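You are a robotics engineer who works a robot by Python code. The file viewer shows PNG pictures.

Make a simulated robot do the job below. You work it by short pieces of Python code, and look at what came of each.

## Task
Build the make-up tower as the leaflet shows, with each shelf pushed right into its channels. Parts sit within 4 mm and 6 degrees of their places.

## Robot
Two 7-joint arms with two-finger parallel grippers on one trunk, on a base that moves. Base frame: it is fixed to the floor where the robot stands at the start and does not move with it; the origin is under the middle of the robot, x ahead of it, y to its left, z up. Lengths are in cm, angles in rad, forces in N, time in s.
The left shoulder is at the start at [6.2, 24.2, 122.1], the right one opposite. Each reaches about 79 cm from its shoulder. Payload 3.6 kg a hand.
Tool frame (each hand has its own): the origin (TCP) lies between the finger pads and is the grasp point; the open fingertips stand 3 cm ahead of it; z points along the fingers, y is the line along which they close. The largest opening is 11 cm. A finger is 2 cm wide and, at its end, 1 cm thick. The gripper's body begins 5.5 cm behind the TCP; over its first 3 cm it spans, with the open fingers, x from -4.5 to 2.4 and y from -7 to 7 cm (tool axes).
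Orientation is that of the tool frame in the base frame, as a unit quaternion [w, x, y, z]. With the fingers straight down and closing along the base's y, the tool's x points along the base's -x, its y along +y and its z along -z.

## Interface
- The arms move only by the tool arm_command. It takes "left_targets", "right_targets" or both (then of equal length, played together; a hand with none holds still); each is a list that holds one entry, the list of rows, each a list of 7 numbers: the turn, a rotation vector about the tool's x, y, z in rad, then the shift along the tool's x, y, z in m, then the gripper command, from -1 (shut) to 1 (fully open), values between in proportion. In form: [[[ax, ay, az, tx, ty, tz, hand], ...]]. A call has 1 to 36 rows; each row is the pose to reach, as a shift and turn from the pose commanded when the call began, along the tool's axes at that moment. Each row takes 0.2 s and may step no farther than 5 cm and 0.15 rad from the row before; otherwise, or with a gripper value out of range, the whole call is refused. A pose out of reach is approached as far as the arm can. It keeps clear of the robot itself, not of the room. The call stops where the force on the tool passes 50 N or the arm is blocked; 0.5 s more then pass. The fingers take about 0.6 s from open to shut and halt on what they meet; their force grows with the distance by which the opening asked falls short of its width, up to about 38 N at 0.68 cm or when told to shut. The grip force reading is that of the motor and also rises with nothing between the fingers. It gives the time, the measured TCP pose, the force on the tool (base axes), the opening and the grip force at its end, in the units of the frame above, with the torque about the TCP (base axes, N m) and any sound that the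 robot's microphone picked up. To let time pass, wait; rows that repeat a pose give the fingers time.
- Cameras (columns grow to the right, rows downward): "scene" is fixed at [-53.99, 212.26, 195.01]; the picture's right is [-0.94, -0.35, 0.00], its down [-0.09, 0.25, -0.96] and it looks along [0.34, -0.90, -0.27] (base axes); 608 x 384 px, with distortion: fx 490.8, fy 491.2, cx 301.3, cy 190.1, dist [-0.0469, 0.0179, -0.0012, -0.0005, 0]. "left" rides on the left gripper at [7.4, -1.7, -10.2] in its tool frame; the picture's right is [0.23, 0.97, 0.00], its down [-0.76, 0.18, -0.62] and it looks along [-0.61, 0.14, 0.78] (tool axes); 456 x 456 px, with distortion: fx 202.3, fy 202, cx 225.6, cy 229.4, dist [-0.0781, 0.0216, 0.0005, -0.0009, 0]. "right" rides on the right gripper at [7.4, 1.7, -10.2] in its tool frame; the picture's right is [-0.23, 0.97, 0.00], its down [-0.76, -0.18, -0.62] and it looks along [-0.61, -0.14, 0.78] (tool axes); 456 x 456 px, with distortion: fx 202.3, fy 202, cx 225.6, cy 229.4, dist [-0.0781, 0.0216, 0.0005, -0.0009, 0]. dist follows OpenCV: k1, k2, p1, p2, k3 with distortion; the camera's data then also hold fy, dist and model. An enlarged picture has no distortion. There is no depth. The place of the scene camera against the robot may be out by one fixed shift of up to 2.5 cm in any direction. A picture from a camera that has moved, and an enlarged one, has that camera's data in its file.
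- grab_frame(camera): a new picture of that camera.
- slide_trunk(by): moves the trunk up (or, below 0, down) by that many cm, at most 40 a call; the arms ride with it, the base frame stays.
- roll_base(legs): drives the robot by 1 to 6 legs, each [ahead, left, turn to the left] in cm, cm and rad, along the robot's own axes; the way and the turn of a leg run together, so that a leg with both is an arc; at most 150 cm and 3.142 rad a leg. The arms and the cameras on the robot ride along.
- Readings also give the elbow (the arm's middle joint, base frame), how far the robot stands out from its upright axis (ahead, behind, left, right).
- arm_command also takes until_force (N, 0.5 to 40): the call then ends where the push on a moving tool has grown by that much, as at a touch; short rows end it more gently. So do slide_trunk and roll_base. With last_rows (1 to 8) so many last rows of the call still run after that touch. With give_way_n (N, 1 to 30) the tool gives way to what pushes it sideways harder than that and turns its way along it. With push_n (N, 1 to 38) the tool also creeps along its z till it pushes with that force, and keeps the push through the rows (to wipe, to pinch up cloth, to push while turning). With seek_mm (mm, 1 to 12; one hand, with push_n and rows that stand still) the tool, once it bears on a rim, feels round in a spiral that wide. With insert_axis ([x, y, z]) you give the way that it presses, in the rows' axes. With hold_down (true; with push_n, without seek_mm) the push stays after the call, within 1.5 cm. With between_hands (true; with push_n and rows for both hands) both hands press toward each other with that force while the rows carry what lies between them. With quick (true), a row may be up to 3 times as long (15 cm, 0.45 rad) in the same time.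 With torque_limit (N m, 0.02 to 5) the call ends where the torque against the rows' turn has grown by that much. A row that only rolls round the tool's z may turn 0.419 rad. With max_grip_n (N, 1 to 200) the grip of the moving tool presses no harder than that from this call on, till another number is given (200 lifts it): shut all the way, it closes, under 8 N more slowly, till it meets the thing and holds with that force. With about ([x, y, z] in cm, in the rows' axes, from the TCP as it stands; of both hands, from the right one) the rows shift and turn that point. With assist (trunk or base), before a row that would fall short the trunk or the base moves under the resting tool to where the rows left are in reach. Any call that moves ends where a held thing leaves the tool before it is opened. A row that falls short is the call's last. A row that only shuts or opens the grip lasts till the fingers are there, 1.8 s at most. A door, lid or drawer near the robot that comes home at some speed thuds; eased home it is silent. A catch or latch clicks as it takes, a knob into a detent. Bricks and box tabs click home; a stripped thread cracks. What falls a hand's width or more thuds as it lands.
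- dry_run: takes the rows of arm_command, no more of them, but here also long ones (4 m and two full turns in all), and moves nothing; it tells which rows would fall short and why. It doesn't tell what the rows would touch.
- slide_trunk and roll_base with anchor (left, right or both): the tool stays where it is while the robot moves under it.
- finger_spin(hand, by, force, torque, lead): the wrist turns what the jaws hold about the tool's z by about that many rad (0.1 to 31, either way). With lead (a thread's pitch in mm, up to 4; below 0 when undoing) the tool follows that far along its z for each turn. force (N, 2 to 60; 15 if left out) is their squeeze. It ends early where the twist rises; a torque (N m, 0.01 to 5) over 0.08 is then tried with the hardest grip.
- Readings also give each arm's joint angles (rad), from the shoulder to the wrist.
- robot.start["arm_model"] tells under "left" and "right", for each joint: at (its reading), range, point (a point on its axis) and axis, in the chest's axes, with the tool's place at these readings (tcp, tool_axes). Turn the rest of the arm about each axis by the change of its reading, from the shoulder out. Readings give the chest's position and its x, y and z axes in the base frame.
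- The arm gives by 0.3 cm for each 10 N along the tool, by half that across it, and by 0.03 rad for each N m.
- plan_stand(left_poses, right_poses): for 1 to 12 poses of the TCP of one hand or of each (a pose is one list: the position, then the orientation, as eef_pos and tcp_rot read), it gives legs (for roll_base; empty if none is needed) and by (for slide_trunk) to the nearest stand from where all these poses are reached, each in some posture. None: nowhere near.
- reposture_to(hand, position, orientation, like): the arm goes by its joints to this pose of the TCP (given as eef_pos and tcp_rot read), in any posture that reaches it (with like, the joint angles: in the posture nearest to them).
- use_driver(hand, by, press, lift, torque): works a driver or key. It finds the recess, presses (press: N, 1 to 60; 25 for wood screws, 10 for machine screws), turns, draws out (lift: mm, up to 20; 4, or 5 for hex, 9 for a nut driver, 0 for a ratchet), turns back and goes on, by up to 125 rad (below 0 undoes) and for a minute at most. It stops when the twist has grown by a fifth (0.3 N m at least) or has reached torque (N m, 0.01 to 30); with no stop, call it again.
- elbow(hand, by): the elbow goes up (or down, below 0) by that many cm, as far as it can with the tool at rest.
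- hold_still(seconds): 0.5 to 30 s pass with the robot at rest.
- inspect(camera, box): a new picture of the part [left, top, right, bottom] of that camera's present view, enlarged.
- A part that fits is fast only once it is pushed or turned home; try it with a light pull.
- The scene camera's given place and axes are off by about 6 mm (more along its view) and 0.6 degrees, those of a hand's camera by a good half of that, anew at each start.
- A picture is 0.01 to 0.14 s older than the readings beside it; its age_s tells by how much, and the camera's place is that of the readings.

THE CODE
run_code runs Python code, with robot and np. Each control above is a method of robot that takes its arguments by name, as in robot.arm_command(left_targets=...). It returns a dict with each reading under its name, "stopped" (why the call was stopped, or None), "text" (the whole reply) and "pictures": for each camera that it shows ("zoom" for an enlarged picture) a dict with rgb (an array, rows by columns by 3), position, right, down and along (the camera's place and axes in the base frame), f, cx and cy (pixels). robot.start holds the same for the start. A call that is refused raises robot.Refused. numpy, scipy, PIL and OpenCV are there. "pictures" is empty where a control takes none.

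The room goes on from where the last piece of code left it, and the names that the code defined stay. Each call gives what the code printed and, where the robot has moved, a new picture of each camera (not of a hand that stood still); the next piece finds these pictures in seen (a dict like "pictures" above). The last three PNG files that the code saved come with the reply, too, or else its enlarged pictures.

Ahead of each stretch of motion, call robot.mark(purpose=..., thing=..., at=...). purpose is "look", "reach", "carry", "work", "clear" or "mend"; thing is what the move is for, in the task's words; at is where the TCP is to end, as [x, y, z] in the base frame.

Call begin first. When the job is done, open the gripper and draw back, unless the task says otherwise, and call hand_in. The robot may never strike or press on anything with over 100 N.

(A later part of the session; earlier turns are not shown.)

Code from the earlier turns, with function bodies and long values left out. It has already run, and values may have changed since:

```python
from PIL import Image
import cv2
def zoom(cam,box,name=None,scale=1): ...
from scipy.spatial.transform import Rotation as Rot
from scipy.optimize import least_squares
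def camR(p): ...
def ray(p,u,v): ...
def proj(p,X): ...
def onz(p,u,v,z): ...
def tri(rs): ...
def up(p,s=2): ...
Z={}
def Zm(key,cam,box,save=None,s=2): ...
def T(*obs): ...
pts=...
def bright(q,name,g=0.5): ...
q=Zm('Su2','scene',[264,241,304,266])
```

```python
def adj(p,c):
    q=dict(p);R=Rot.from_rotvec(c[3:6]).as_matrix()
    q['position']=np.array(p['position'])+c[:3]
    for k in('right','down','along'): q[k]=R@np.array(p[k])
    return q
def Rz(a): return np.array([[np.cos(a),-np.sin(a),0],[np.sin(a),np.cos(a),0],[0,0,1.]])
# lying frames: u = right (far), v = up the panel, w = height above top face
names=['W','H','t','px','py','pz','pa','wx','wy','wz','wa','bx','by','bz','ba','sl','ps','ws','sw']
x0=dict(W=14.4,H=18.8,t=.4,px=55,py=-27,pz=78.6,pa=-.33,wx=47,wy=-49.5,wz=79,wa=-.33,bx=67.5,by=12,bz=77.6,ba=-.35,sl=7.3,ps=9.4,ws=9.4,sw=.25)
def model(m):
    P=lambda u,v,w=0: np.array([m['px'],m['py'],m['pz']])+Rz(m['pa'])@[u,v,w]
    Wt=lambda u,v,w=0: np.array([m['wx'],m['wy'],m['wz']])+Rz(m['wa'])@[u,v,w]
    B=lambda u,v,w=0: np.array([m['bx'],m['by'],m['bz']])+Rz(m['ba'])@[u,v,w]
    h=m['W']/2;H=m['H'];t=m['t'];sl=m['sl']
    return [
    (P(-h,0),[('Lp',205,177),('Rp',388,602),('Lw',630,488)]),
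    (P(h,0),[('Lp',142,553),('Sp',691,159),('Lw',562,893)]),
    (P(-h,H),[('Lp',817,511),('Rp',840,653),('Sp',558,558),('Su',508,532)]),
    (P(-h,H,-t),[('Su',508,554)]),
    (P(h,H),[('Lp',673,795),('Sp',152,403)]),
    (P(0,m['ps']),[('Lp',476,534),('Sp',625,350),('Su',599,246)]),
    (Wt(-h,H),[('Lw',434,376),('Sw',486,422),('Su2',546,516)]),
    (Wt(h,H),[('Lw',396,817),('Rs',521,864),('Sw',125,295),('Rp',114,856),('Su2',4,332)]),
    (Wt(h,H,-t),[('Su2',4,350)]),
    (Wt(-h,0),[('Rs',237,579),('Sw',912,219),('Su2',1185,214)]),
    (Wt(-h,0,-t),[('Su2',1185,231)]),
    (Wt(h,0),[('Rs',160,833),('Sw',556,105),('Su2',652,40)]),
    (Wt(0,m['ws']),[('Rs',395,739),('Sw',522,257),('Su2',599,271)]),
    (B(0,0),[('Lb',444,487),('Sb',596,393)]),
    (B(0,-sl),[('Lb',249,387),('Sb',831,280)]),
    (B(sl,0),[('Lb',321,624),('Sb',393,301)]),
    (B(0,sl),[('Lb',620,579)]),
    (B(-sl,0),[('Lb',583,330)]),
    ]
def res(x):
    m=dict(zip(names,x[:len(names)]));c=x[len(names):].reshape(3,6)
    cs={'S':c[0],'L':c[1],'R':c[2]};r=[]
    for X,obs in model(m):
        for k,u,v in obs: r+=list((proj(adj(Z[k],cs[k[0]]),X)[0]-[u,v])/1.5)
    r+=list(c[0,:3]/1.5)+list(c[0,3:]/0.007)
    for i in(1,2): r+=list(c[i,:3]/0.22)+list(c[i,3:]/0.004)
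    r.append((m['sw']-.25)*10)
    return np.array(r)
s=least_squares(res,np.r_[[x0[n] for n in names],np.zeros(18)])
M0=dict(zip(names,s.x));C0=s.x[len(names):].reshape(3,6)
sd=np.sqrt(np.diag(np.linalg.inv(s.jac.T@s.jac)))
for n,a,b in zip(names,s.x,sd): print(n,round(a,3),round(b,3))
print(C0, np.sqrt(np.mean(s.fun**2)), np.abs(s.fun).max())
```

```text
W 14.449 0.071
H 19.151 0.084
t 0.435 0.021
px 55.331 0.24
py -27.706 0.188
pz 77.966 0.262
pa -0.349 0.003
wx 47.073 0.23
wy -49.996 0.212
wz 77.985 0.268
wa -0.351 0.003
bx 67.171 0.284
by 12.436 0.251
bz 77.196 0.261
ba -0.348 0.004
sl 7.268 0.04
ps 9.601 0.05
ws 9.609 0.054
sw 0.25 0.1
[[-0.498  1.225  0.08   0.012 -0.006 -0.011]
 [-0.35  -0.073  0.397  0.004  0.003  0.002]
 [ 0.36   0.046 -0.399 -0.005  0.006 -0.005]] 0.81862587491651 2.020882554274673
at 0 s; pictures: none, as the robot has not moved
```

```python
CS={'S':C0[0],'L':C0[1],'R':C0[2]}
def A(k): return adj(Z[k],CS[k[0]])
def TA(*obs):
    X,e=tri([ray(A(k),u,v) for k,u,v in obs]);return X,np.round(e,2)
m=M0
def inP(X): return Rz(m['pa']).T@(X-[m['px'],m['py'],m['pz']])
def inW(X): return Rz(m['wa']).T@(X-[m['wx'],m['wy'],m['wz']])
print('pink bottoms')
for uv in [(672,161),(684,157),(640,174),(652,170),(402,284),(414,279),(365,298),(378,293),(868,344),(880,339),(832,359),(844,354),(667,265),(634,284),(476,76),(444,99)]:
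    print(uv,inP(onz(A('Su'),*uv,m['pz'])))
print('white')
for uv in [(740,411),(752,406),(708,424),(720,419),(976,299),(988,294),(945,311),(957,306),(545,336),(515,357),(781,227),(752,246)]:
    print(uv,inW(onz(A('Su2'),*uv,m['wz'])))
# px per cm vertical
X=onz(A('Su'),672,161,m['pz']);print(proj(A('Su'),[X,X+[0,0,1]]))
# shelves
print('s2 apex',TA(('Rs',382,380),('Sw',1054,368)))
print('s2 tab',TA(('Rs',575,386),('Sw',908,452)))
print('s2 rimtop',TA(('Rs',586,424),('Sw',890,385)))
Zm('Ls','left',[150,85,230,150],'a.png')
Zm('Lt','left',[25,10,160,150],'b.png')
Zm('Ss','scene',[264,270,286,288],'c.png')
```

```text
pink bottoms
(672, 161) [1.708 5.989 0.   ]
(684, 157) [1.66  5.718 0.   ]
(640, 174) [1.761 6.784 0.   ]
(652, 170) [1.713 6.514 0.   ]
(402, 284) [ 1.727 13.013  0.   ]
(414, 279) [ 1.711 12.721  0.   ]
(365, 298) [ 1.819 13.869  0.   ]
(378, 293) [ 1.789 13.566  0.   ]
(868, 344) [-6.798  9.496  0.   ]
(880, 339) [-6.82   9.204  0.   ]
(832, 359) [-6.734 10.37   0.   ]
(844, 354) [-6.755 10.079  0.   ]
(667, 265) [-1.503  9.355  0.   ]
(634, 284) [-1.617 10.33   0.   ]
(476, 76) [7.389 5.543 0.   ]
(444, 99) [7.098 6.676 0.   ]
white
(740, 411) [-6.784 13.041  0.   ]
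(752, 406) [-6.807 12.713  0.   ]
(708, 424) [-6.713 13.9    0.   ]
(720, 419) [-6.736 13.574  0.   ]
(976, 299) [-6.791  5.985  0.   ]
(988, 294) [-6.814  5.646  0.   ]
(945, 311) [-6.702  6.824  0.   ]
(957, 306) [-6.725  6.486 -0.   ]
(545, 336) [-1.356 12.707  0.   ]
(515, 357) [-1.591 13.844  0.   ]
(781, 227) [-1.366  5.672  0.   ]
(752, 246) [-1.554  6.763  0.   ]
[[672.    161.   ]
 [670.183 111.914]]
s2 apex (array([ 33.592, -41.259,  76.644]), array([0., 0.]))
s2 tab (array([ 35.543, -34.071,  76.709]), array([0.04, 0.04]))
s2 rimtop (array([ 36.234, -34.413,  78.584]), array([0.01, 0.01]))
at 0 s; pictures: a.png, b.png, c.png
```

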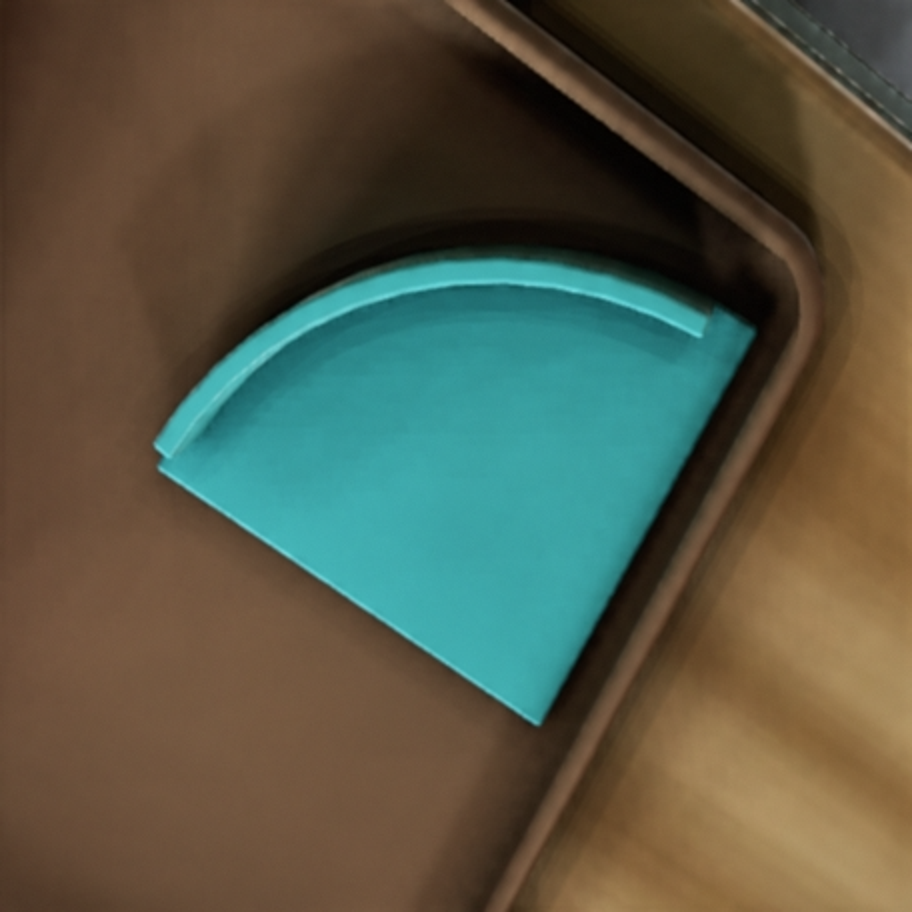

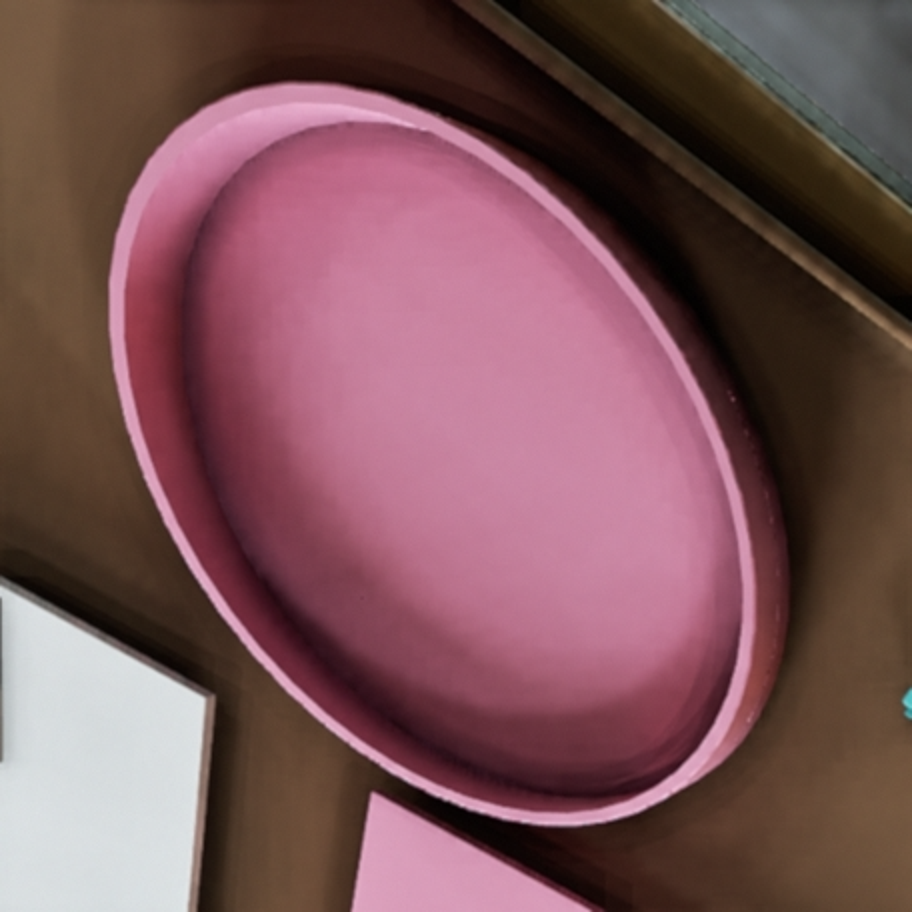

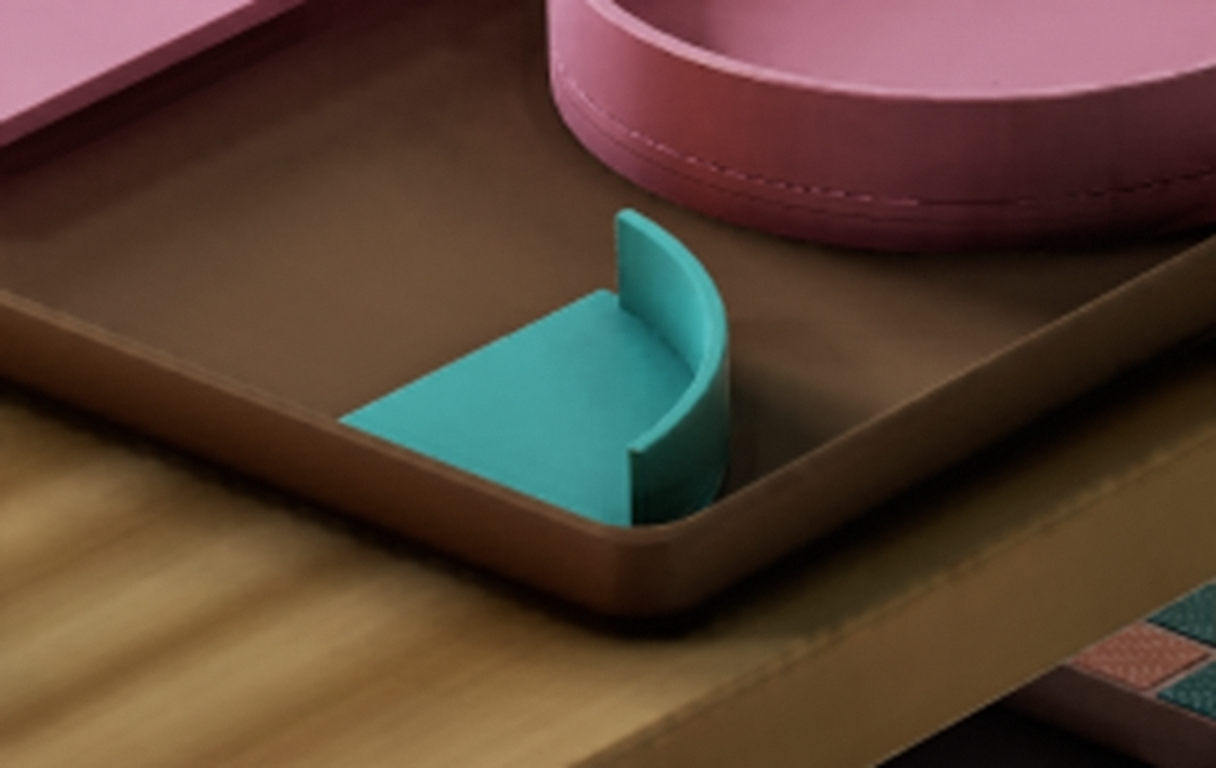

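```python
from scipy.ndimage import map_coordinates, gaussian_filter1d
def box_edges(lo,hi,step=0.4,margin=0.1):
    lo=np.array(lo,float);hi=np.array(hi,float);Ps=[];Ts=[]
    for ax in range(3):
        o=[a for a in range(3) if a!=ax];n=int(step[ax]) if hasattr(step,'__len__') else 6
        for a in(lo[o[0]],hi[o[0]]):
            for b in(lo[o[1]],hi[o[1]]):
                for s_ in (np.arange(n)+.5)/max(n,1):
                    p=np.zeros(3);p[ax]=lo[ax]+s_*(hi[ax]-lo[ax]);p[o[0]]=a;p[o[1]]=b
                    Ps.append(p);Ts.append(np.eye(3)[ax])
    return np.array(Ps),np.array(Ts)
class Geo:
    """edge samples + occluding boxes, all in world"""
    def __init__(s): s.P=[];s.T=[];s.B=[];s.tag=[]
    def box(s,R,o,lo,hi,n=(8,8,1),tag='',edges=True):
        lo,hi=np.minimum(lo,hi),np.maximum(lo,hi)
        if edges:
            P,T_=box_edges(lo,hi,n);s.P.append(P@R.T+o);s.T.append(T_@R.T);s.tag+=[tag]*len(P)
        s.B.append((R,np.array(o,float),lo,hi))
    def line(s,R,o,a,b,n=10,tag=''):
        a=np.array(a,float);b=np.array(b,float);t=(np.arange(n)+.5)/n
        s.P.append((a+t[:,None]*(b-a))@R.T+o);s.T.append(np.tile((b-a)/np.linalg.norm(b-a),(n,1))@R.T);s.tag+=[tag]*n
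    def arc(s,R,o,c,r,a0=0,a1=2*np.pi,n=60,tag=''):
        a=a0+(np.arange(n)+.5)/n*(a1-a0)
        s.P.append((np.array(c)+r*np.stack([np.cos(a),np.sin(a),0*a],1))@R.T+o);s.T.append(np.stack([-np.sin(a),np.cos(a),0*a],1)@R.T);s.tag+=[tag]*n
    def ring(s,R,o,c,r0,r1,z0,z1,a0=0,a1=2*np.pi,n=36):
        for a in a0+(np.arange(n)+.5)/n*(a1-a0):
            d=(a1-a0)/n/2
            s.B.append((R@Rz(a),R@np.array([c[0],c[1],0.])+o,np.array([r0/np.cos(d) if r0>0 else 0,-r1*np.sin(d),z0]),np.array([r1*np.cos(d),r1*np.sin(d),z1])))
    def arr(s): return np.concatenate(s.P),np.concatenate(s.T)
    def visible(s,cam,eps=0.03):
        P,_=s.arr();c=np.array(cam['position'],float);vis=np.ones(len(P),bool)
        for R,o,lo,hi in s.B:
            a=(P-o)@R;d=((c-o)@R)-a
            d=np.where(np.abs(d)<1e-9,1e-9,d)
            t0=(lo+eps-a)/d;t1=(hi-eps-a)/d
            tn=np.minimum(t0,t1).max(1);tf=np.maximum(t0,t1).min(1)
            vis&=~((tn<tf)&(tf>0)&(tn<1))
        return vis
def find_edges(cam,P,T_,rad,thr=4.0,mask=None):
    img=cam['rgb'].astype(float);h,w=img.shape[:2]
    uv=proj(cam,P);tv=proj(cam,P+0.02*T_)-uv;L=np.linalg.norm(tv,axis=1);tv/=L[:,None]+1e-12
    nv=np.stack([-tv[:,1],tv[:,0]],1)
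    dep=(P-cam['position'])@np.array(cam['along'])
    ok=(uv[:,0]>rad+4)&(uv[:,0]<w-rad-5)&(uv[:,1]>rad+4)&(uv[:,1]<h-rad-5)&(dep>2)&(L>0.02*cam['f']/np.abs(dep)*0.25)
    ss=np.arange(-rad-3,rad+3.01,0.5);prof=np.zeros((len(P),len(ss),3))
    for k in(-4,-2,0,2,4):
        Q=uv[:,None,:]+ss[None,:,None]*nv[:,None,:]+k*tv[:,None,:]
        for c in range(3): prof[:,:,c]+=map_coordinates(img[:,:,c],[Q[:,:,1],Q[:,:,0]],order=1,mode='nearest')/5
    g=np.linalg.norm(gaussian_filter1d(prof,2.0,axis=1,order=1),axis=2)*2
    off=np.zeros(len(P));
    for i in np.nonzero(ok)[0]:
        gi=g[i];pk=[j for j in range(6,len(ss)-6) if gi[j]>=gi[j-1] and gi[j]>gi[j+1] and gi[j]>thr]
        if not pk: ok[i]=False;continue
        j=max(pk,key=lambda j:gi[j]**0.5*np.exp(-0.5*(ss[j]/(0.6*rad))**2))
        den=gi[j-1]-2*gi[j]+gi[j+1];off[i]=ss[j]+0.5*(0.5*(gi[j-1]-gi[j+1])/den if den<0 else 0)
    E=uv+off[:,None]*nv
    if mask is not None:
        ii=np.clip(np.round(E).astype(int),0,[w-1,h-1]);ok&=mask[ii[:,1],ii[:,0]]
    return ok,E,nv
def fit(build,x0,free,views,rads=(8,5,3),prior=None,camf=None,verbose=True,sel=None,sig=1.0,thr=4.0):
    """build(m)->Geo ; views: dict key->cam ; camf(m,key,cam)->cam"""
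    m=dict(x0);camf=camf or (lambda m,k,c:c);prior=prior or {}
    for rad in rads:
        G=build(m);P,T_=G.arr();obs={};tags=np.array(G.tag)
        for k,c in views.items():
            cc=camf(m,k,c);ok,E,nv=find_edges(cc,P,T_,rad,thr=thr,mask=c.get('mask'));ok&=G.visible(cc)
            if sel: ok&=sel(k,tags,P)
            obs[k]=(ok,E[ok],nv[ok])
        def rf(x):
            mm=dict(m);mm.update(zip(free,x));P,_=build(mm).arr();r=[]
            for k,c in views.items():
                ok,E,nv=obs[k]
                if ok.any(): 
                    e=((proj(camf(mm,k,c),P[ok])-E)*nv).sum(1)/sig
                    r.append(np.sign(e)*np.sqrt(np.log1p(e*e)))
            r.append(np.array([(mm[n]-mu)/s_ for n,(mu,s_) in prior.items()]+[(mm[n]-m[n])/50 for n in free]))
            return np.concatenate(r)
        s=least_squares(rf,[m[n] for n in free],x_scale='jac',max_nfev=25);m.update(zip(free,s.x))
    sd=np.sqrt(np.diag(np.linalg.pinv(s.jac.T@s.jac)))
    if verbose:
        print(' '.join(f'{n}={m[n]:.4f}({e:.3f})' for n,e in zip(free,sd)))
        P,_=build(m).arr()
        print({k:(int(obs[k][0].sum()),round(float(np.median(np.abs(((proj(camf(m,k,c),P[obs[k][0]])-obs[k][1])*obs[k][2]).sum(1)))),2) if obs[k][0].any() else None) for k,c in views.items()})
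    return m
def draw(G,cam,name,col=(255,255,0),allv=False):
    P,T_=G.arr();v=G.visible(cam)|allv;im=cam['rgb'].copy()
    v&=((P-cam['position'])@np.array(cam['along']))>1
    for (u,w) in proj(cam,P[v]):
        if abs(u)<5000 and abs(w)<5000: cv2.circle(im,(int(round(u*16)),int(round(w*16))),20,col,-1,cv2.LINE_AA,4)
    if name: Image.fromarray(im).save(name)
    return im
D=dict(W=14.45,H=19.15,t=.4,ps=9.6,sw=.5,c1=6.25,c2=9.77,c3=13.3,g=.5,tr=.3,hl=1.0,hu=.45,r0=1.65,r1=6.8,ch=.15)
# tower-frame parts. pink: X width, Y normal (rails at -Y), Z up from its bottom edge.
def add_panel(G,R,o,d,kind,tag=None):
    tag=tag or kind
    h=d['W']/2;t=d['t']/2;H=d['H'];s=d['sw']/2;ps=d['ps']
    if kind=='white': R=R@Rz(np.pi/2)   # local x -> tower Y, local -y -> tower +X
    za,zb,zc,zd=(0,ps,ps,H) if kind=='pink' else (ps,H,0,ps)
    G.box(R,o,[-h,-t,za],[h,t,zb],edges=False);G.box(R,o,[-h,-t,zc],[-s,t,zd],edges=False);G.box(R,o,[s,-t,zc],[h,t,zd],edges=False)
    zf,zs=(0,H) if kind=='pink' else (H,0)
    for y in(-t,t):
        for sx in(-1,1):
            G.line(R,o,[sx*h,y,0],[sx*h,y,H],30,tag);G.line(R,o,[sx*(s+.3),y,zs],[sx*h,y,zs],12,tag);G.line(R,o,[sx*s,y,zc+.3],[sx*s,y,zd-.3],14,tag+'slot')
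        G.line(R,o,[-h,y,zf],[h,y,zf],24,tag)
    chs=[(1,-1,'c1'),(1,-1,'c3'),(-1,-1,'c2')] if kind=='pink' else [(-1,-1,'c1'),(-1,-1,'c3'),(-1,1,'c2')]
    for sx,sy,c in chs:
        z=d[c];g=d['g']/2
        G.box(R,o,[sx*d['r0'],sy*t,z-g-d['tr']],[sx*d['r1'],sy*(t+d['hl']),z-g],(8,2,1),tag+'rail')
        G.box(R,o,[sx*d['r0'],sy*t,z+g],[sx*d['r1'],sy*(t+d['hu']),z+g+d['tr']],(8,1,1),tag+'rail')
Rlie_p=np.array([[1,0,0],[0,0,1],[0,-1,0.]])   # local x->u, local z->v, local -y->up
def lie(m,k):
    R=Rz(m[k+'a'])@Rlie_p
    if k=='w': R=R@Rz(-np.pi/2)
    return R,np.array([m[k+'x'],m[k+'y'],m[k+'z']-m['t']/2])
def add_base(G,R,o,d,tag='base'):
    sl=d['sl'];s=d['bs']/2
    for Rr in(R,R@Rz(np.pi/2),R@Rz(np.pi),R@Rz(-np.pi/2)):
        for sy in(-1,1): G.line(Rr,o,[.5,sy*s,0],[sl-.1,sy*s,0],12,tag+'slot')
        G.line(Rr,o,[sl,-s*.5,0],[sl,s*.5,0],2,tag+'end')
    G.arc(R,o,[0,0,d['bh']],d['br'],tag=tag+'rim');G.arc(R,o,[0,0,d['bh']],d['br']-d['bt'],tag=tag+'rim')
    G.ring(R,o,[0,0],d['br']-d['bt'],d['br'],-1,d['bh'])
def add_shelf(G,R,o,d,tag='shelf'):
    # origin: apex on plate top; edges along +x,+y; arc centre at (-e,-e)
    e=d['se'];r=d['sr'];L=np.sqrt(r*r-e*e)-e;h=d['sh'];t=d['st'];a0=d['sa'];a1=np.pi/2-a0
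    for z in(0,-d['sp']):
        G.line(R,o,[0,0,z],[L,0,z],14,tag+('' if z==0 else 'low'));G.line(R,o,[0,0,z],[0,L,z],14,tag+('' if z==0 else 'low'))
    G.arc(R,o,[-e,-e,h],r,a0,a1,24,tag+'rim');G.arc(R,o,[-e,-e,h],r-t,a0,a1,24,tag+'rim')
    G.ring(R,o,[-e,-e],r-t,r,-d['sp'],h,a0,a1,12)
    G.box(R,o,[0,0,-d['sp']],[L*.7,L*.7,0],edges=False);G.box(R,o,[0,0,-d['sp']],[L*.97,L*.2,0],edges=False);G.box(R,o,[0,0,-d['sp']],[L*.2,L*.97,0],edges=False)
def add_top(G,R,o,d,tag='top'):
    G.arc(R,o,[0,0,0],d['tR'],tag=tag);G.arc(R,o,[0,0,0],d['tR']-d['tt'],tag=tag)
    G.ring(R,o,[0,0],d['tR']-d['tt'],d['tR'],-3,0)
# rough top + base rims
for k,uvs in [('Lb',[(150,490),(743,490),(450,267),(445,718)])]:
    for z in (78.4,78.7,79): print(z,[np.round(np.linalg.norm(onz(A(k),u,v,z)[:2]-[m['bx'],m['by']]),2) for u,v in uvs])
for z in (79,79.5,80):
    Pp=np.array([onz(A('Lt'),u,v,z) for u,v in [(110,300),(310,82),(755,580),(560,826),(200,585),(640,285)]])
    Pr=np.array([onz(A('Rp'),u,v,z) for u,v in [(362,480),(500,590),(800,108),(570,188),(800,470)]])
    for Q in(Pp,Pr):
        sol=np.linalg.lstsq(np.c_[2*Q[:,:2],np.ones(len(Q))],(Q[:,:2]**2).sum(1),rcond=None)[0];print(z,sol[:2],np.sqrt(sol[2]+sol[:2]@sol[:2]))
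for k,uvs in [('Ls',[(539,725),(157,466),(757,330)]),('Rs',[(439,91),(341,326),(645,144),(382,380),(332,556),(575,386)])]:
    print(k,[onz(A(k),u,v,76.67) for u,v in uvs])
```

```text
78.4 [np.float64(9.27), np.float64(9.32), np.float64(9.1), np.float64(9.44)]
78.7 [np.float64(9.25), np.float64(9.26), np.float64(9.29), np.float64(9.12)]
79 [np.float64(9.24), np.float64(9.2), np.float64(9.48), np.float64(8.79)]
79 [ 39.937 -20.727] 8.128789525139426
79 [ 40.178 -20.065] 8.175550127226703
79.5 [ 39.856 -20.459] 8.029819763934572
79.5 [ 39.874 -20.509] 8.06566733381983
80 [ 39.775 -20.192] 7.930850002729615
80 [ 39.569 -20.952] 7.955784540412944
Ls [array([45.259, -1.872, 76.67 ]), array([42.587, -8.891, 76.67 ]), array([38.248,  0.799, 76.67 ])]
Rs [array([ 24.403, -39.523,  76.67 ]), array([ 31.19 , -42.759,  76.67 ]), array([ 27.549, -32.761,  76.67 ]), array([ 33.579, -41.268,  76.67 ]), array([ 40.768, -43.3  ,  76.67 ]), array([ 35.512, -34.067,  76.67 ])]
at 0 s; pictures: none, as the robot has not moved
```

```python
X=dict(D);X.update({k:M0[k] for k in('px','py','pz','pa','wx','wy','wz','wa','bx','by','bz','ba','sl')})
X.update(bs=.5,bh=1.5,br=9.26,bt=.3,se=.25,sr=7.75,sh=1.9,st=.3,sa=0.13,sp=.3,sz=76.67,
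 s1x=45.26,s1y=-1.87,s1a=np.arctan2(2.67,-7.01),s2x=33.58,s2y=-41.27,s2a=np.arctan2(-2.03,7.19),s3x=24.40,s3y=-39.52,s3a=np.arctan2(-3.24,6.79),
 tx=39.86,ty=-20.48,tz=79.5,tR=8.05,tt=.3)
for ci,cn in enumerate('SLR'):
    for j in range(6): X[f'{cn}{j}']=C0[ci,j]
I3=np.eye(3)
def scene0(m):
    G=Geo()
    add_panel(G,*lie(m,'p'),m,'pink');add_panel(G,*lie(m,'w'),m,'white')
    add_base(G,Rz(m['ba']),np.array([m['bx'],m['by'],m['bz']]),m)
    for i in'123': add_shelf(G,Rz(m[f's{i}a']),np.array([m[f's{i}x'],m[f's{i}y'],m['sz']]),m)
    add_top(G,I3,np.array([m['tx'],m['ty'],m['tz']]),m)
    return G
def notgreen(q):
    a=cv2.GaussianBlur(q['rgb'],(0,0),2).astype(int)
    g=(a[...,1]>a[...,0]+8)&(a[...,1]>=a[...,2]+4)&(a[...,1]<135)&(a[...,1]-a[...,0]<60)
    g=cv2.morphologyEx(g.astype(np.uint8),cv2.MORPH_OPEN,np.ones((15,15),np.uint8))
    return cv2.dilate(g,np.ones((21,21),np.uint8))==0
V0={k:Z[k] for k in('Lp','Lb','Lw','Ls','Lt','Rs','Rp','Sb','Su','Su2','Sp','Sw','St','Ss')}
for k in V0:
    if k[0]!='S': V0[k]['mask']=notgreen(V0[k])
camf0=lambda m,k,c: adj(c,np.array([m[f'{k[0]}{j}'] for j in range(6)]))
pri={}
for j in range(3):
    pri[f'S{j}']=(0,.5);pri[f'S{j+3}']=(0,.0023)
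    for cn in'LR': pri[f'{cn}{j}']=(0,.07);pri[f'{cn}{j+3}']=(0,.0013)
free=[k for k in X if k not in('ps','ch','sa')]
import time;t0=time.time()
X1=fit(scene0,X,free,V0,rads=(6,4),prior=pri,camf=camf0);print(time.time()-t0)
G=scene0(X1)
draw(G,camf0(X1,'S',Z['Su']),'a.png');draw(G,camf0(X1,'L',Z['Lp']),'b.png');draw(G,camf0(X1,'R',Z['Rs']),'c.png');
```

```text
W=14.4965(0.020) H=19.1079(0.025) t=0.4646(0.002) sw=0.5796(0.007) c1=6.2610(0.009) c2=9.7801(0.013) c3=13.3049(0.018) g=0.4897(0.006) tr=0.3742(0.004) hl=0.9528(0.004) hu=0.4589(0.003) r0=1.6834(0.006) r1=6.9002(0.011) px=55.2594(0.067) py=-27.6027(0.056) pz=78.2090(0.074) pa=-0.3515(0.001) wx=47.0042(0.064) wy=-49.8794(0.064) wz=78.2030(0.074) wa=-0.3530(0.001) bx=67.2015(0.082) by=12.4180(0.075) bz=77.3971(0.075) ba=-0.3518(0.001) sl=7.2956(0.016) bs=0.6113(0.006) bh=1.4055(0.005) br=9.2424(0.013) bt=0.4159(0.005) se=0.3300(0.018) sr=7.8526(0.025) sh=1.8148(0.006) st=0.3351(0.003) sp=0.3288(0.012) sz=76.8738(0.075) s1x=45.3344(0.061) s1y=-1.8457(0.059) s1a=2.7770(0.001) s2x=33.5339(0.055) s2y=-41.2228(0.057) s2a=-0.2708(0.002) s3x=24.3700(0.053) s3y=-39.5465(0.055) s3a=-0.4305(0.002) tx=39.8951(0.056) ty=-20.4900(0.052) tz=79.5170(0.073) tR=8.0156(0.011) tt=0.3519(0.003) S0=-1.0074(0.215) S1=1.2550(0.318) S2=0.3222(0.124) S3=0.0124(0.000) S4=-0.0076(0.000) S5=-0.0107(0.001) L0=-0.3295(0.054) L1=-0.0978(0.060) L2=0.4907(0.051) L3=0.0055(0.000) L4=0.0020(0.000) L5=0.0012(0.001) R0=0.3499(0.055) R1=0.0729(0.063) R2=-0.4953(0.052) R3=-0.0019(0.000) R4=0.0037(0.001) R5=-0.0049(0.001)
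{'Lp': (362, 0.31), 'Lb': (224, 0.19), 'Lw': (265, 0.33), 'Ls': (90, 0.4), 'Lt': (184, 0.39), 'Rs': (431, 0.36), 'Rp': (352, 0.27), 'Sb': (210, 0.56), 'Su': (343, 0.43), 'Su2': (456, 0.45), 'Sp': (499, 0.31), 'Sw': (643, 0.32), 'St': (395, 0.5), 'Ss': (107, 0.48)}
63.610846281051636
at 0 s; pictures: a.png, b.png, c.png
```

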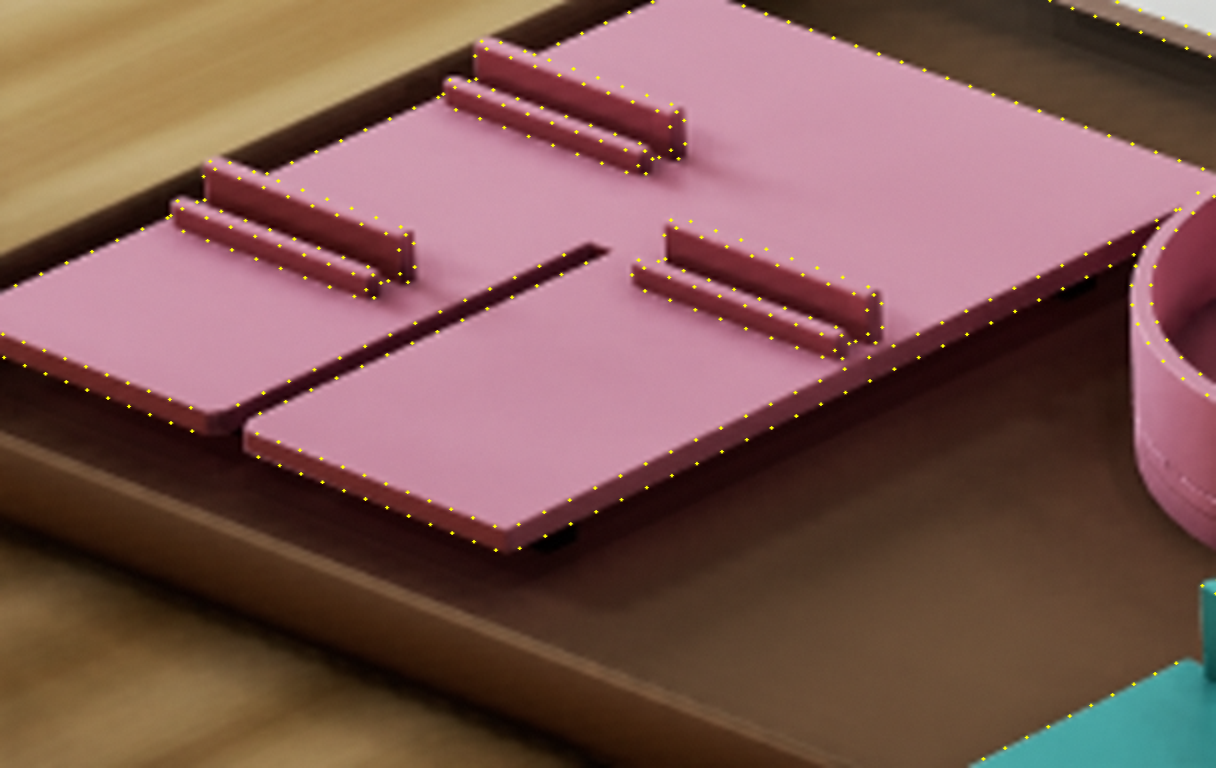

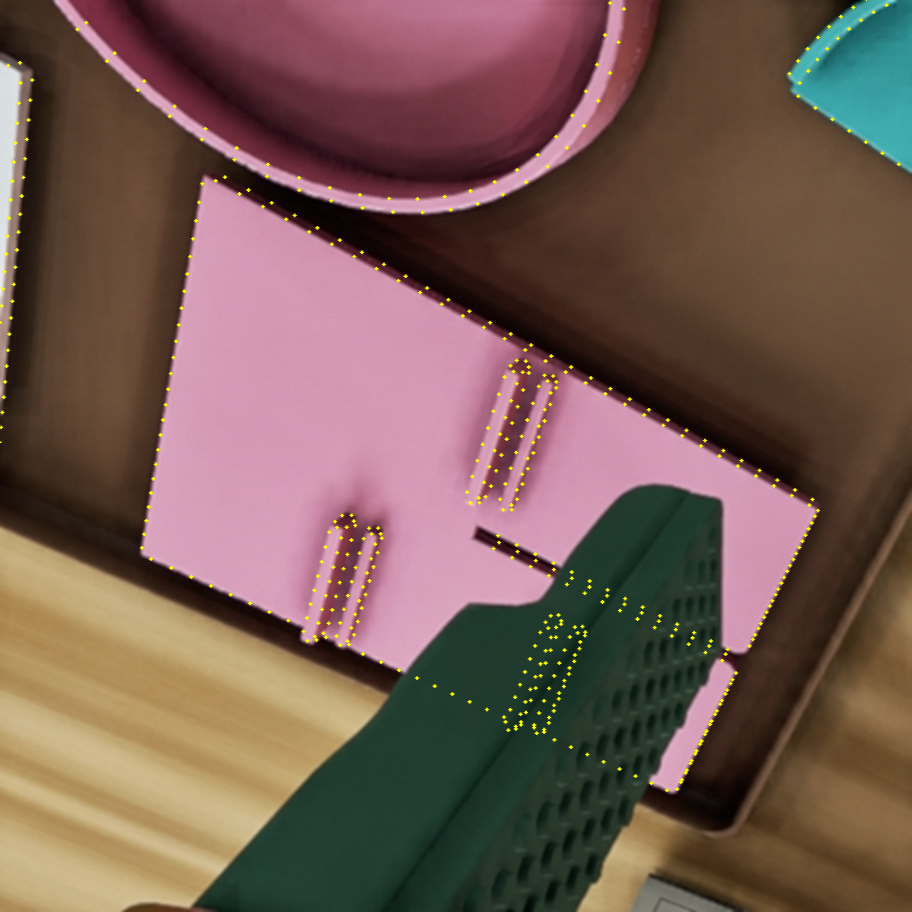

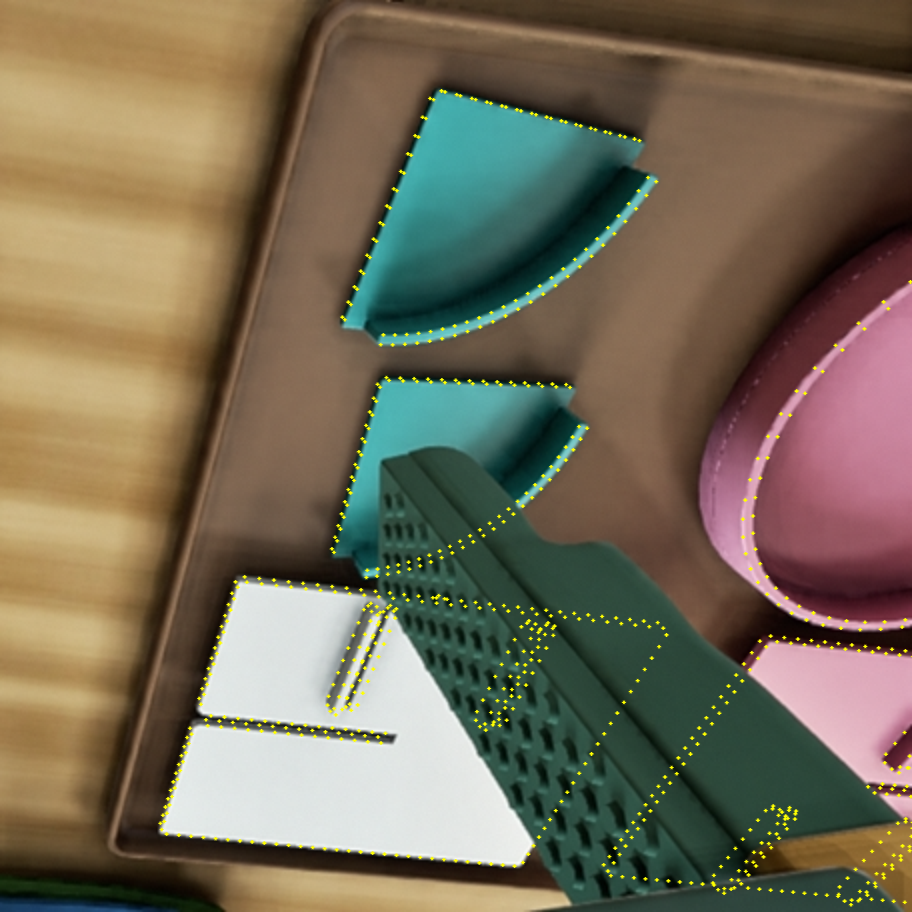

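```python
X1.update(sa=0.13)
CS={c:np.array([X1[f'{c}{j}'] for j in range(6)]) for c in'SLR'}
for k,n in(('S0','scene'),('L0','left'),('R0','right')): Z[k]=robot.start['pictures'][n]
Rt=Rz(-0.352)
tb=lambda X_: Rt.T@np.array(X_,float)
for k,uv in[('L0',(369,207)),('L0',(300,140)),('L0',(230,88)),('R0',(213,55)),('R0',(330,72)),('R0',(199,270)),('S0',(213,325)),('S0',(123,279))]:
    print('table',k,uv,tb(onz(A(k),*uv,76.2)))
print('leaflet',[tb(onz(A('S0'),*uv,76.2)) for uv in[(172.5,292.5),(226,266)]])
print('handle',TA(('S0',133,256),('L0',424,332)), TA(('S0',136,303),('L0',424,332)))
print('door base',[onz(A('L0'),*uv,0) for uv in[(356,222),(338,235)]])
print('robot base',[onz(A('L0'),*uv,z) for uv,z in[((250,42),15),((290,33),5)]],[onz(A('R0'),*uv,z) for uv,z in[((345,55),15),((300,45),5)]])
def quat(R): q=Rot.from_matrix(R).as_quat();return [q[3],q[0],q[1],q[2]]
def Rq(q): return Rot.from_quat([q[1],q[2],q[3],q[0]]).as_matrix()
def axes(x,z):
    x=np.array(x,float);z=np.array(z,float);z/=np.linalg.norm(z);x-=z*(x@z);x/=np.linalg.norm(x);return np.array([x,np.cross(z,x),z]).T
def tp(p,x,z): return list(Rt@np.array(p,float))+quat(Rt@axes(x,z))
dn=[0,0,-1]
RP=[tp([58.4,2.8,81.2],[-1,0,0],dn),tp([55.7,37.6,86.4],[0,1,0],[1,0,0]),tp([57.8,-17.5,81.2],[-1,0,0],dn),tp([55.4,31.4,89.9],[-1,0,0],[0,1,0]),tp([55.4,31.4,111],[-1,0,0],[0,1,0]),
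 tp([52.4,28.1,83.8],[-1,1,0],[1,1,0]),tp([50.5,-21.7,80.5],[-1,1,0],dn),tp([53.5,29.2,93.5],[1,-1,0],dn),tp([42.1,-23.9,80.5],[-1,1,0],dn),tp([53.5,40,90.5],[-1,-1,0],dn)]
LP=[tp([37.5,8.5,80.5],[-1,1,0],dn)]
r=robot.plan_stand(right_poses=RP);print(r['text'])
r=robot.plan_stand(right_poses=RP,left_poses=LP);print(r['text'])
Zm('tmp','scene',[60,150,400,384],'a.png');Zm('tmp','left',[300,130,456,456],'b.png');
```

```text
table L0 (369, 207) [32.714 59.815 76.2  ]
table L0 (300, 140) [31.35  31.949 76.2  ]
table L0 (230, 88) [31.891 14.579 76.2  ]
table R0 (213, 55) [ 32.169 -46.143  76.2  ]
table R0 (330, 72) [ 31.834 -27.294  76.2  ]
table R0 (199, 270) [ 82.457 -46.304  76.2  ]
table S0 (213, 325) [31.589 59.412 76.2  ]
table S0 (123, 279) [105.492  60.569  76.2  ]
leaflet [array([71.615, 52.521, 76.2  ]), array([74.458, 13.709, 76.2  ])]
handle (array([ 73.402,  60.178, 106.091]), array([7.36, 7.36])) (array([73.038, 67.317, 96.232]), array([1.43, 1.43]))
door base [array([ 96.827, 119.275,   0.   ]), array([111.688, 112.621,  -0.   ])]
robot base [array([20.158,  8.674, 15.   ]), array([11.939, 25.091,  5.   ])] [array([20.64, -5.88, 15.  ]), array([ 13.484, -20.283,   5.   ])]
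legs: [[7.5, 15.0, 0.0], [0.0, 0.0, 0.262]]
by: -10.0
legs: None
by: None
at 0 s; pictures: scene, a.png, b.png
```

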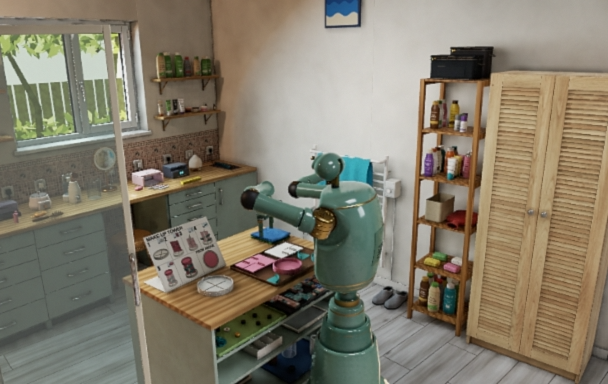

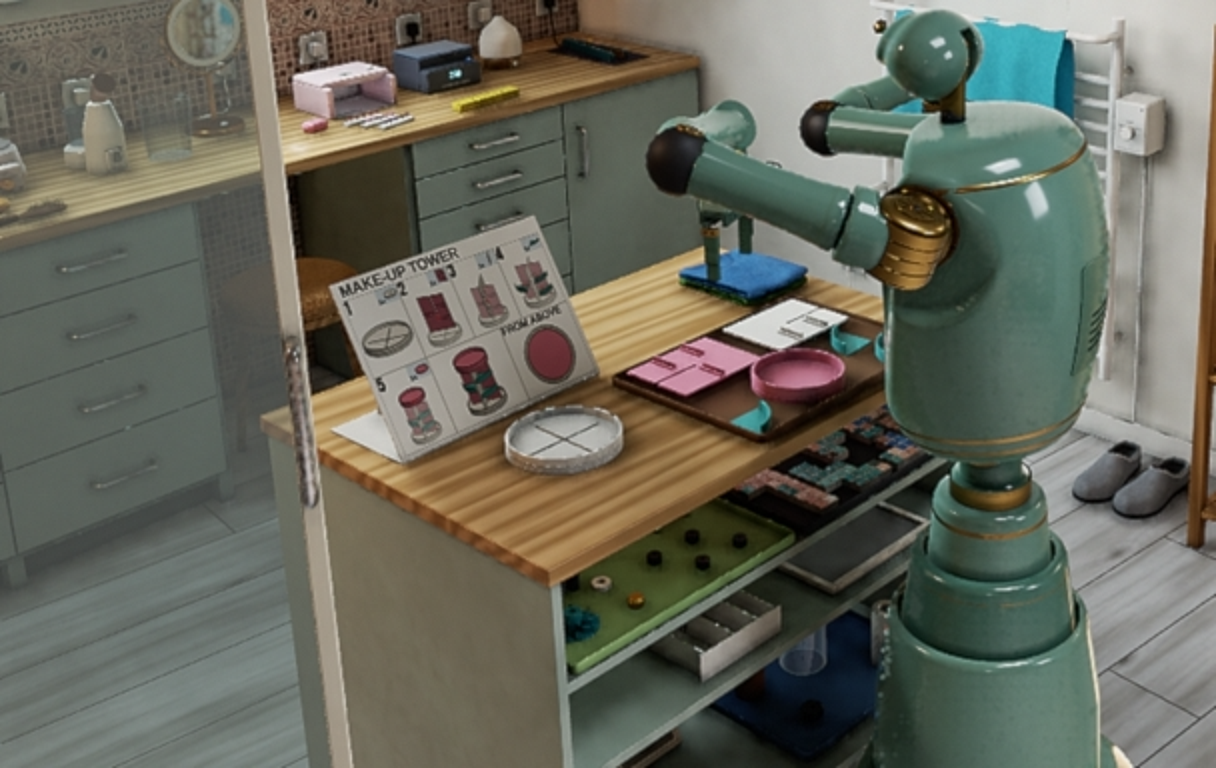

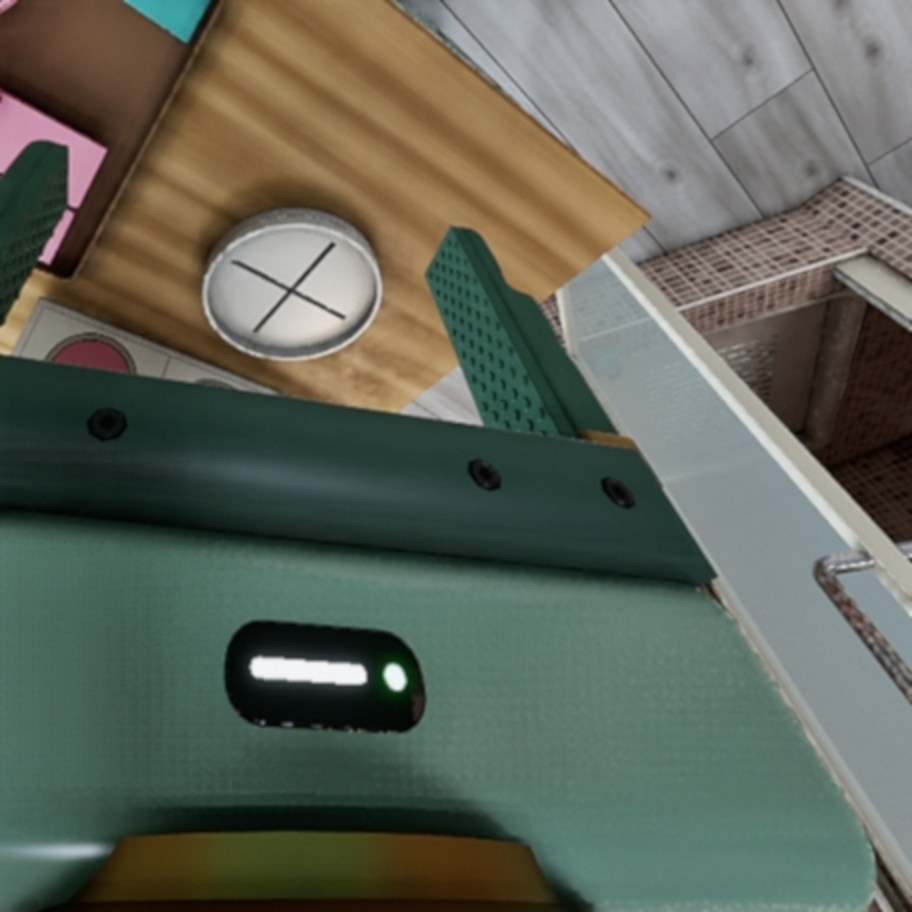

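```python
AM=robot.start['arm_model']
def fk(h,q,allp=False):
    a=AM[h];R=np.eye(3);t=np.zeros(3);pts=[];axs=[]
    for i in range(7):
        ax=np.array(a['axis'][i]);ax=ax/np.linalg.norm(ax);p=np.array(a['point'][i])
        pts.append(R@p+t);axs.append(R@ax)
        Ri=Rot.from_rotvec(ax*(q[i]-a['at'][i])).as_matrix()
        t=t+R@(p-Ri@p);R=R@Ri
    P=R@np.array(a['tcp'])+t;RR=R@np.array(a['tool_axes']).T
    return (P,RR,np.array(pts),np.array(axs)) if allp else (P,RR)
def ik(h,P,R,q0,wq=0.02,qref=None):
    rg=np.array(AM[h]['range']);q=np.array(q0,float)
    for it in range(150):
        p,r,pts,axs=fk(h,q,True)
        e=np.r_[(P-p)/30,Rot.from_matrix(R@r.T).as_rotvec()]
        if np.linalg.norm(e)<1e-4: break
        J=np.vstack([np.cross(axs,p-pts).T/30,axs.T])
        dq=J.T@np.linalg.solve(J@J.T+1e-3*np.eye(6),e);dq*=min(1,0.3/np.abs(dq).max())
        q=np.clip(q+dq,rg[:,0]+.03,rg[:,1]-.03)
    return q,np.linalg.norm(e)
s0=robot.start
Rc0=np.array(s0['chest axes']).T;pc0=np.array(s0['chest position'])
for h in('left','right'):
    p,r,pts,_=fk(h,s0[h+'_joint angles'],True);print(Rc0@p+pc0,s0[h+'_eef_pos'],np.linalg.norm(pts[5]-pts[1]),np.linalg.norm(pts[3]-pts[1]),np.linalg.norm(pts[5]-pts[3]),np.linalg.norm(p-pts[5]))
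q=np.array(AM['right']['at'])
for e in(0.035,0.3,0.6,1,1.5,2,2.5):
    q[3]=e;_,_,pts,_=fk('right',q,True);print(e,np.linalg.norm(pts[5]-pts[1]))
for u,v,hd,dz in[(2,16.6,.262,-10),(2,25,0,-10),(2,25,-.352,-10),(2,20,-.1,-10),(2,22,-.1,-15),(2,28,-.352,-15)]:
    c=Rt@[u,v,0];out=[]
    for sy,PS in((-1,RP),(1,LP)):
        sh=c+Rz(hd)@[6.2,sy*24.2,122.1+dz]
        out.append([round(float(np.linalg.norm(np.array(p[:3])-19*Rq(p[3:])[:,2]-sh)),0) for p in PS])
    print(u,v,hd,dz,out)
# gripper rail ends from the hand camera (face x=2.4, z=-5.5)
def tool_of(s,h): return Rq(s[h+'_tcp_rot']),np.array(s[h+'_eef_pos'])
for k,h,uvs in(('L0','left',[(54,305),(407,327),(64,258),(386,296),(40,314),(388,322)]),('R0','right',[(22,359),(445,320),(62,298),(400,254)])):
    R,p=tool_of(s0,h)
    for uv in uvs:
        o,d=ray(Z[k],*uv);o=R.T@(o-p);d=R.T@d;print(h,uv,o+d*(2.4-o[0])/d[0])
```

```text
[ 40.925   3.037 109.646] [41.13, 2.96, 109.58] 41.27162731848154 31.332342556103306 28.943504766934282 18.99255643661478
[ 24.44  -54.629 106.439] [24.53, -54.71, 106.37] 35.75474241546112 31.335049096339986 28.94127131992704 18.99138225617628
0.035 60.085594125924715
0.3 60.19224631937719
0.6 59.04222853526331
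1 55.45863677200304
1.5 47.90237828697673
2 37.38021798554362
2.5 24.562029076996744
2 16.6 0.262 -10 [[39.0, 48.0, 43.0, 43.0, 36.0, 36.0, 39.0, 43.0, 35.0, 51.0], [56.0]]
2 25 0 -10 [[44.0, 47.0, 49.0, 46.0, 40.0, 38.0, 45.0, 45.0, 40.0, 52.0], [58.0]]
2 25 -0.352 -10 [[52.0, 53.0, 54.0, 53.0, 49.0, 44.0, 50.0, 53.0, 44.0, 60.0], [52.0]]
2 20 -0.1 -10 [[46.0, 52.0, 48.0, 49.0, 44.0, 41.0, 43.0, 50.0, 38.0, 58.0], [52.0]]
2 22 -0.1 -15 [[45.0, 48.0, 48.0, 46.0, 43.0, 37.0, 43.0, 49.0, 38.0, 56.0], [53.0]]
2 28 -0.352 -15 [[51.0, 49.0, 54.0, 51.0, 48.0, 40.0, 50.0, 52.0, 44.0, 58.0], [53.0]]
left (54, 305) [ 2.4   -4.682 -7.625]
left (407, 327) [ 2.4    5.961 -7.093]
left (64, 258) [ 2.4   -5.267 -6.215]
left (386, 296) [ 2.4    5.966 -5.864]
left (40, 314) [ 2.4   -4.835 -7.878]
left (388, 322) [ 2.4    5.232 -6.976]
right (22, 359) [ 2.4   -5.793 -8.236]
right (445, 320) [ 2.4    5.304 -8.274]
right (62, 298) [ 2.4   -5.914 -6.148]
right (400, 254) [ 2.4    5.589 -6.36 ]
at 0 s; pictures: none, as the robot has not moved
```

```python
LOG=[]
def show(r,hs=('left','right')):
    global S
    S=r;LOG.append({k:v for k,v in r.items() if k!='pictures'})
    print('t',r.get('time_s'),'stopped:',r['stopped'])
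    for h in hs:
        print(h,'uvz',tb(r[h+'_eef_pos']),'F',Rt.T@np.array(r[h+'_wrist_force']),'T',Rt.T@np.array(r[h+'_torque']),'w',r[h+'_gripper_width'],'g',r[h+'_grasp_force'],'q',r[h+'_joint angles'],'elb',tb(r[h+'_elbow']).round(0))
    for l in r['text'].split('\n'):
        if not l.startswith(('left_','right_','time_s','chest','stands','trunk','robot x')): print('  >',l)
robot.mark(purpose='reach',thing='pink panel',at=list(Rt@[58.4,2.8,81.2]))
r=robot.roll_base(legs=[[8.6,22.66,-0.1]]);show(r)
r=robot.slide_trunk(by=-12);print(r['text']);show(r)
```

```text
t 2.4 stopped: None
left uvz [ 40.43   37.616 109.51 ] F [ 0.088 -0.82   0.1  ] T [-0.009 -0.003 -0.01 ] w 10.98 g 0.2 q [2.059, 0.311, -1.782, 1.827, 2.402, -1.677, 1.96] elb [ 28.  63. 133.]
right uvz [ 39.019 -22.497 106.26 ] F [ 0.36 -0.4   0.1 ] T [ 0.013 -0.006  0.02 ] w 10.98 g 0.1 q [1.616, 0.068, 1.414, 2.068, 0.796, 2.173, 0.25] elb [ 45.   5. 120.]
time_s: 4.4
left_eef_pos: [50.94, 21.45, 97.76]
left_tcp_rot: [0.0, 0.049, 0.999, 0.001]
left_wrist_force: [-0.5, -0.2, 0.0]
left_torque: [0.01, 0.0, -0.01]
left_gripper_width: 10.98
left_grasp_force: 0.1
left_joint angles: [2.335, 0.295, -1.899, 1.976, 2.424, -1.48, 1.958]
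left_elbow: [49.82, 49.36, 124.3]
right_eef_pos: [28.79, -34.5, 94.47]
right_tcp_rot: [0.0, 0.049, 0.999, -0.001]
right_wrist_force: [0.2, 0.1, 0.6]
right_torque: [0.03, 0.01, -0.01]
right_gripper_width: 10.98
right_grasp_force: 0.0
right_joint angles: [1.709, 0.143, 1.403, 2.143, 0.764, 2.218, 0.072]
right_elbow: [47.09, -12.77, 107.56]
trunk travel left (down, up): [-21.6, 54.7]
robot x, y, heading: [9.83, 22.45, -0.098]
stands out: [47.7, 30.8, 36.8, 61.7]
chest position: [18.07, 21.45, 110.46]
chest axes: [[0.9681, -0.0956, -0.2316], [0.0982, 0.9952, 0.0], [0.2304, -0.0228, 0.9728]]
t 4.4 stopped: None
left uvz [40.421 37.698 97.76 ] F [-0.4  -0.36  0.  ] T [ 0.009  0.003 -0.01 ] w 10.98 g 0.1 q [2.335, 0.295, -1.899, 1.976, 2.424, -1.48, 1.958] elb [ 30.  64. 124.]
right uvz [ 38.92  -22.459  94.47 ] F [0.153 0.163 0.6  ] T [ 0.025  0.02  -0.01 ] w 10.98 g 0.0 q [1.709, 0.143, 1.403, 2.143, 0.764, 2.218, 0.072] elb [ 49.   4. 108.]
at 4 s; pictures: scene, right, left
```

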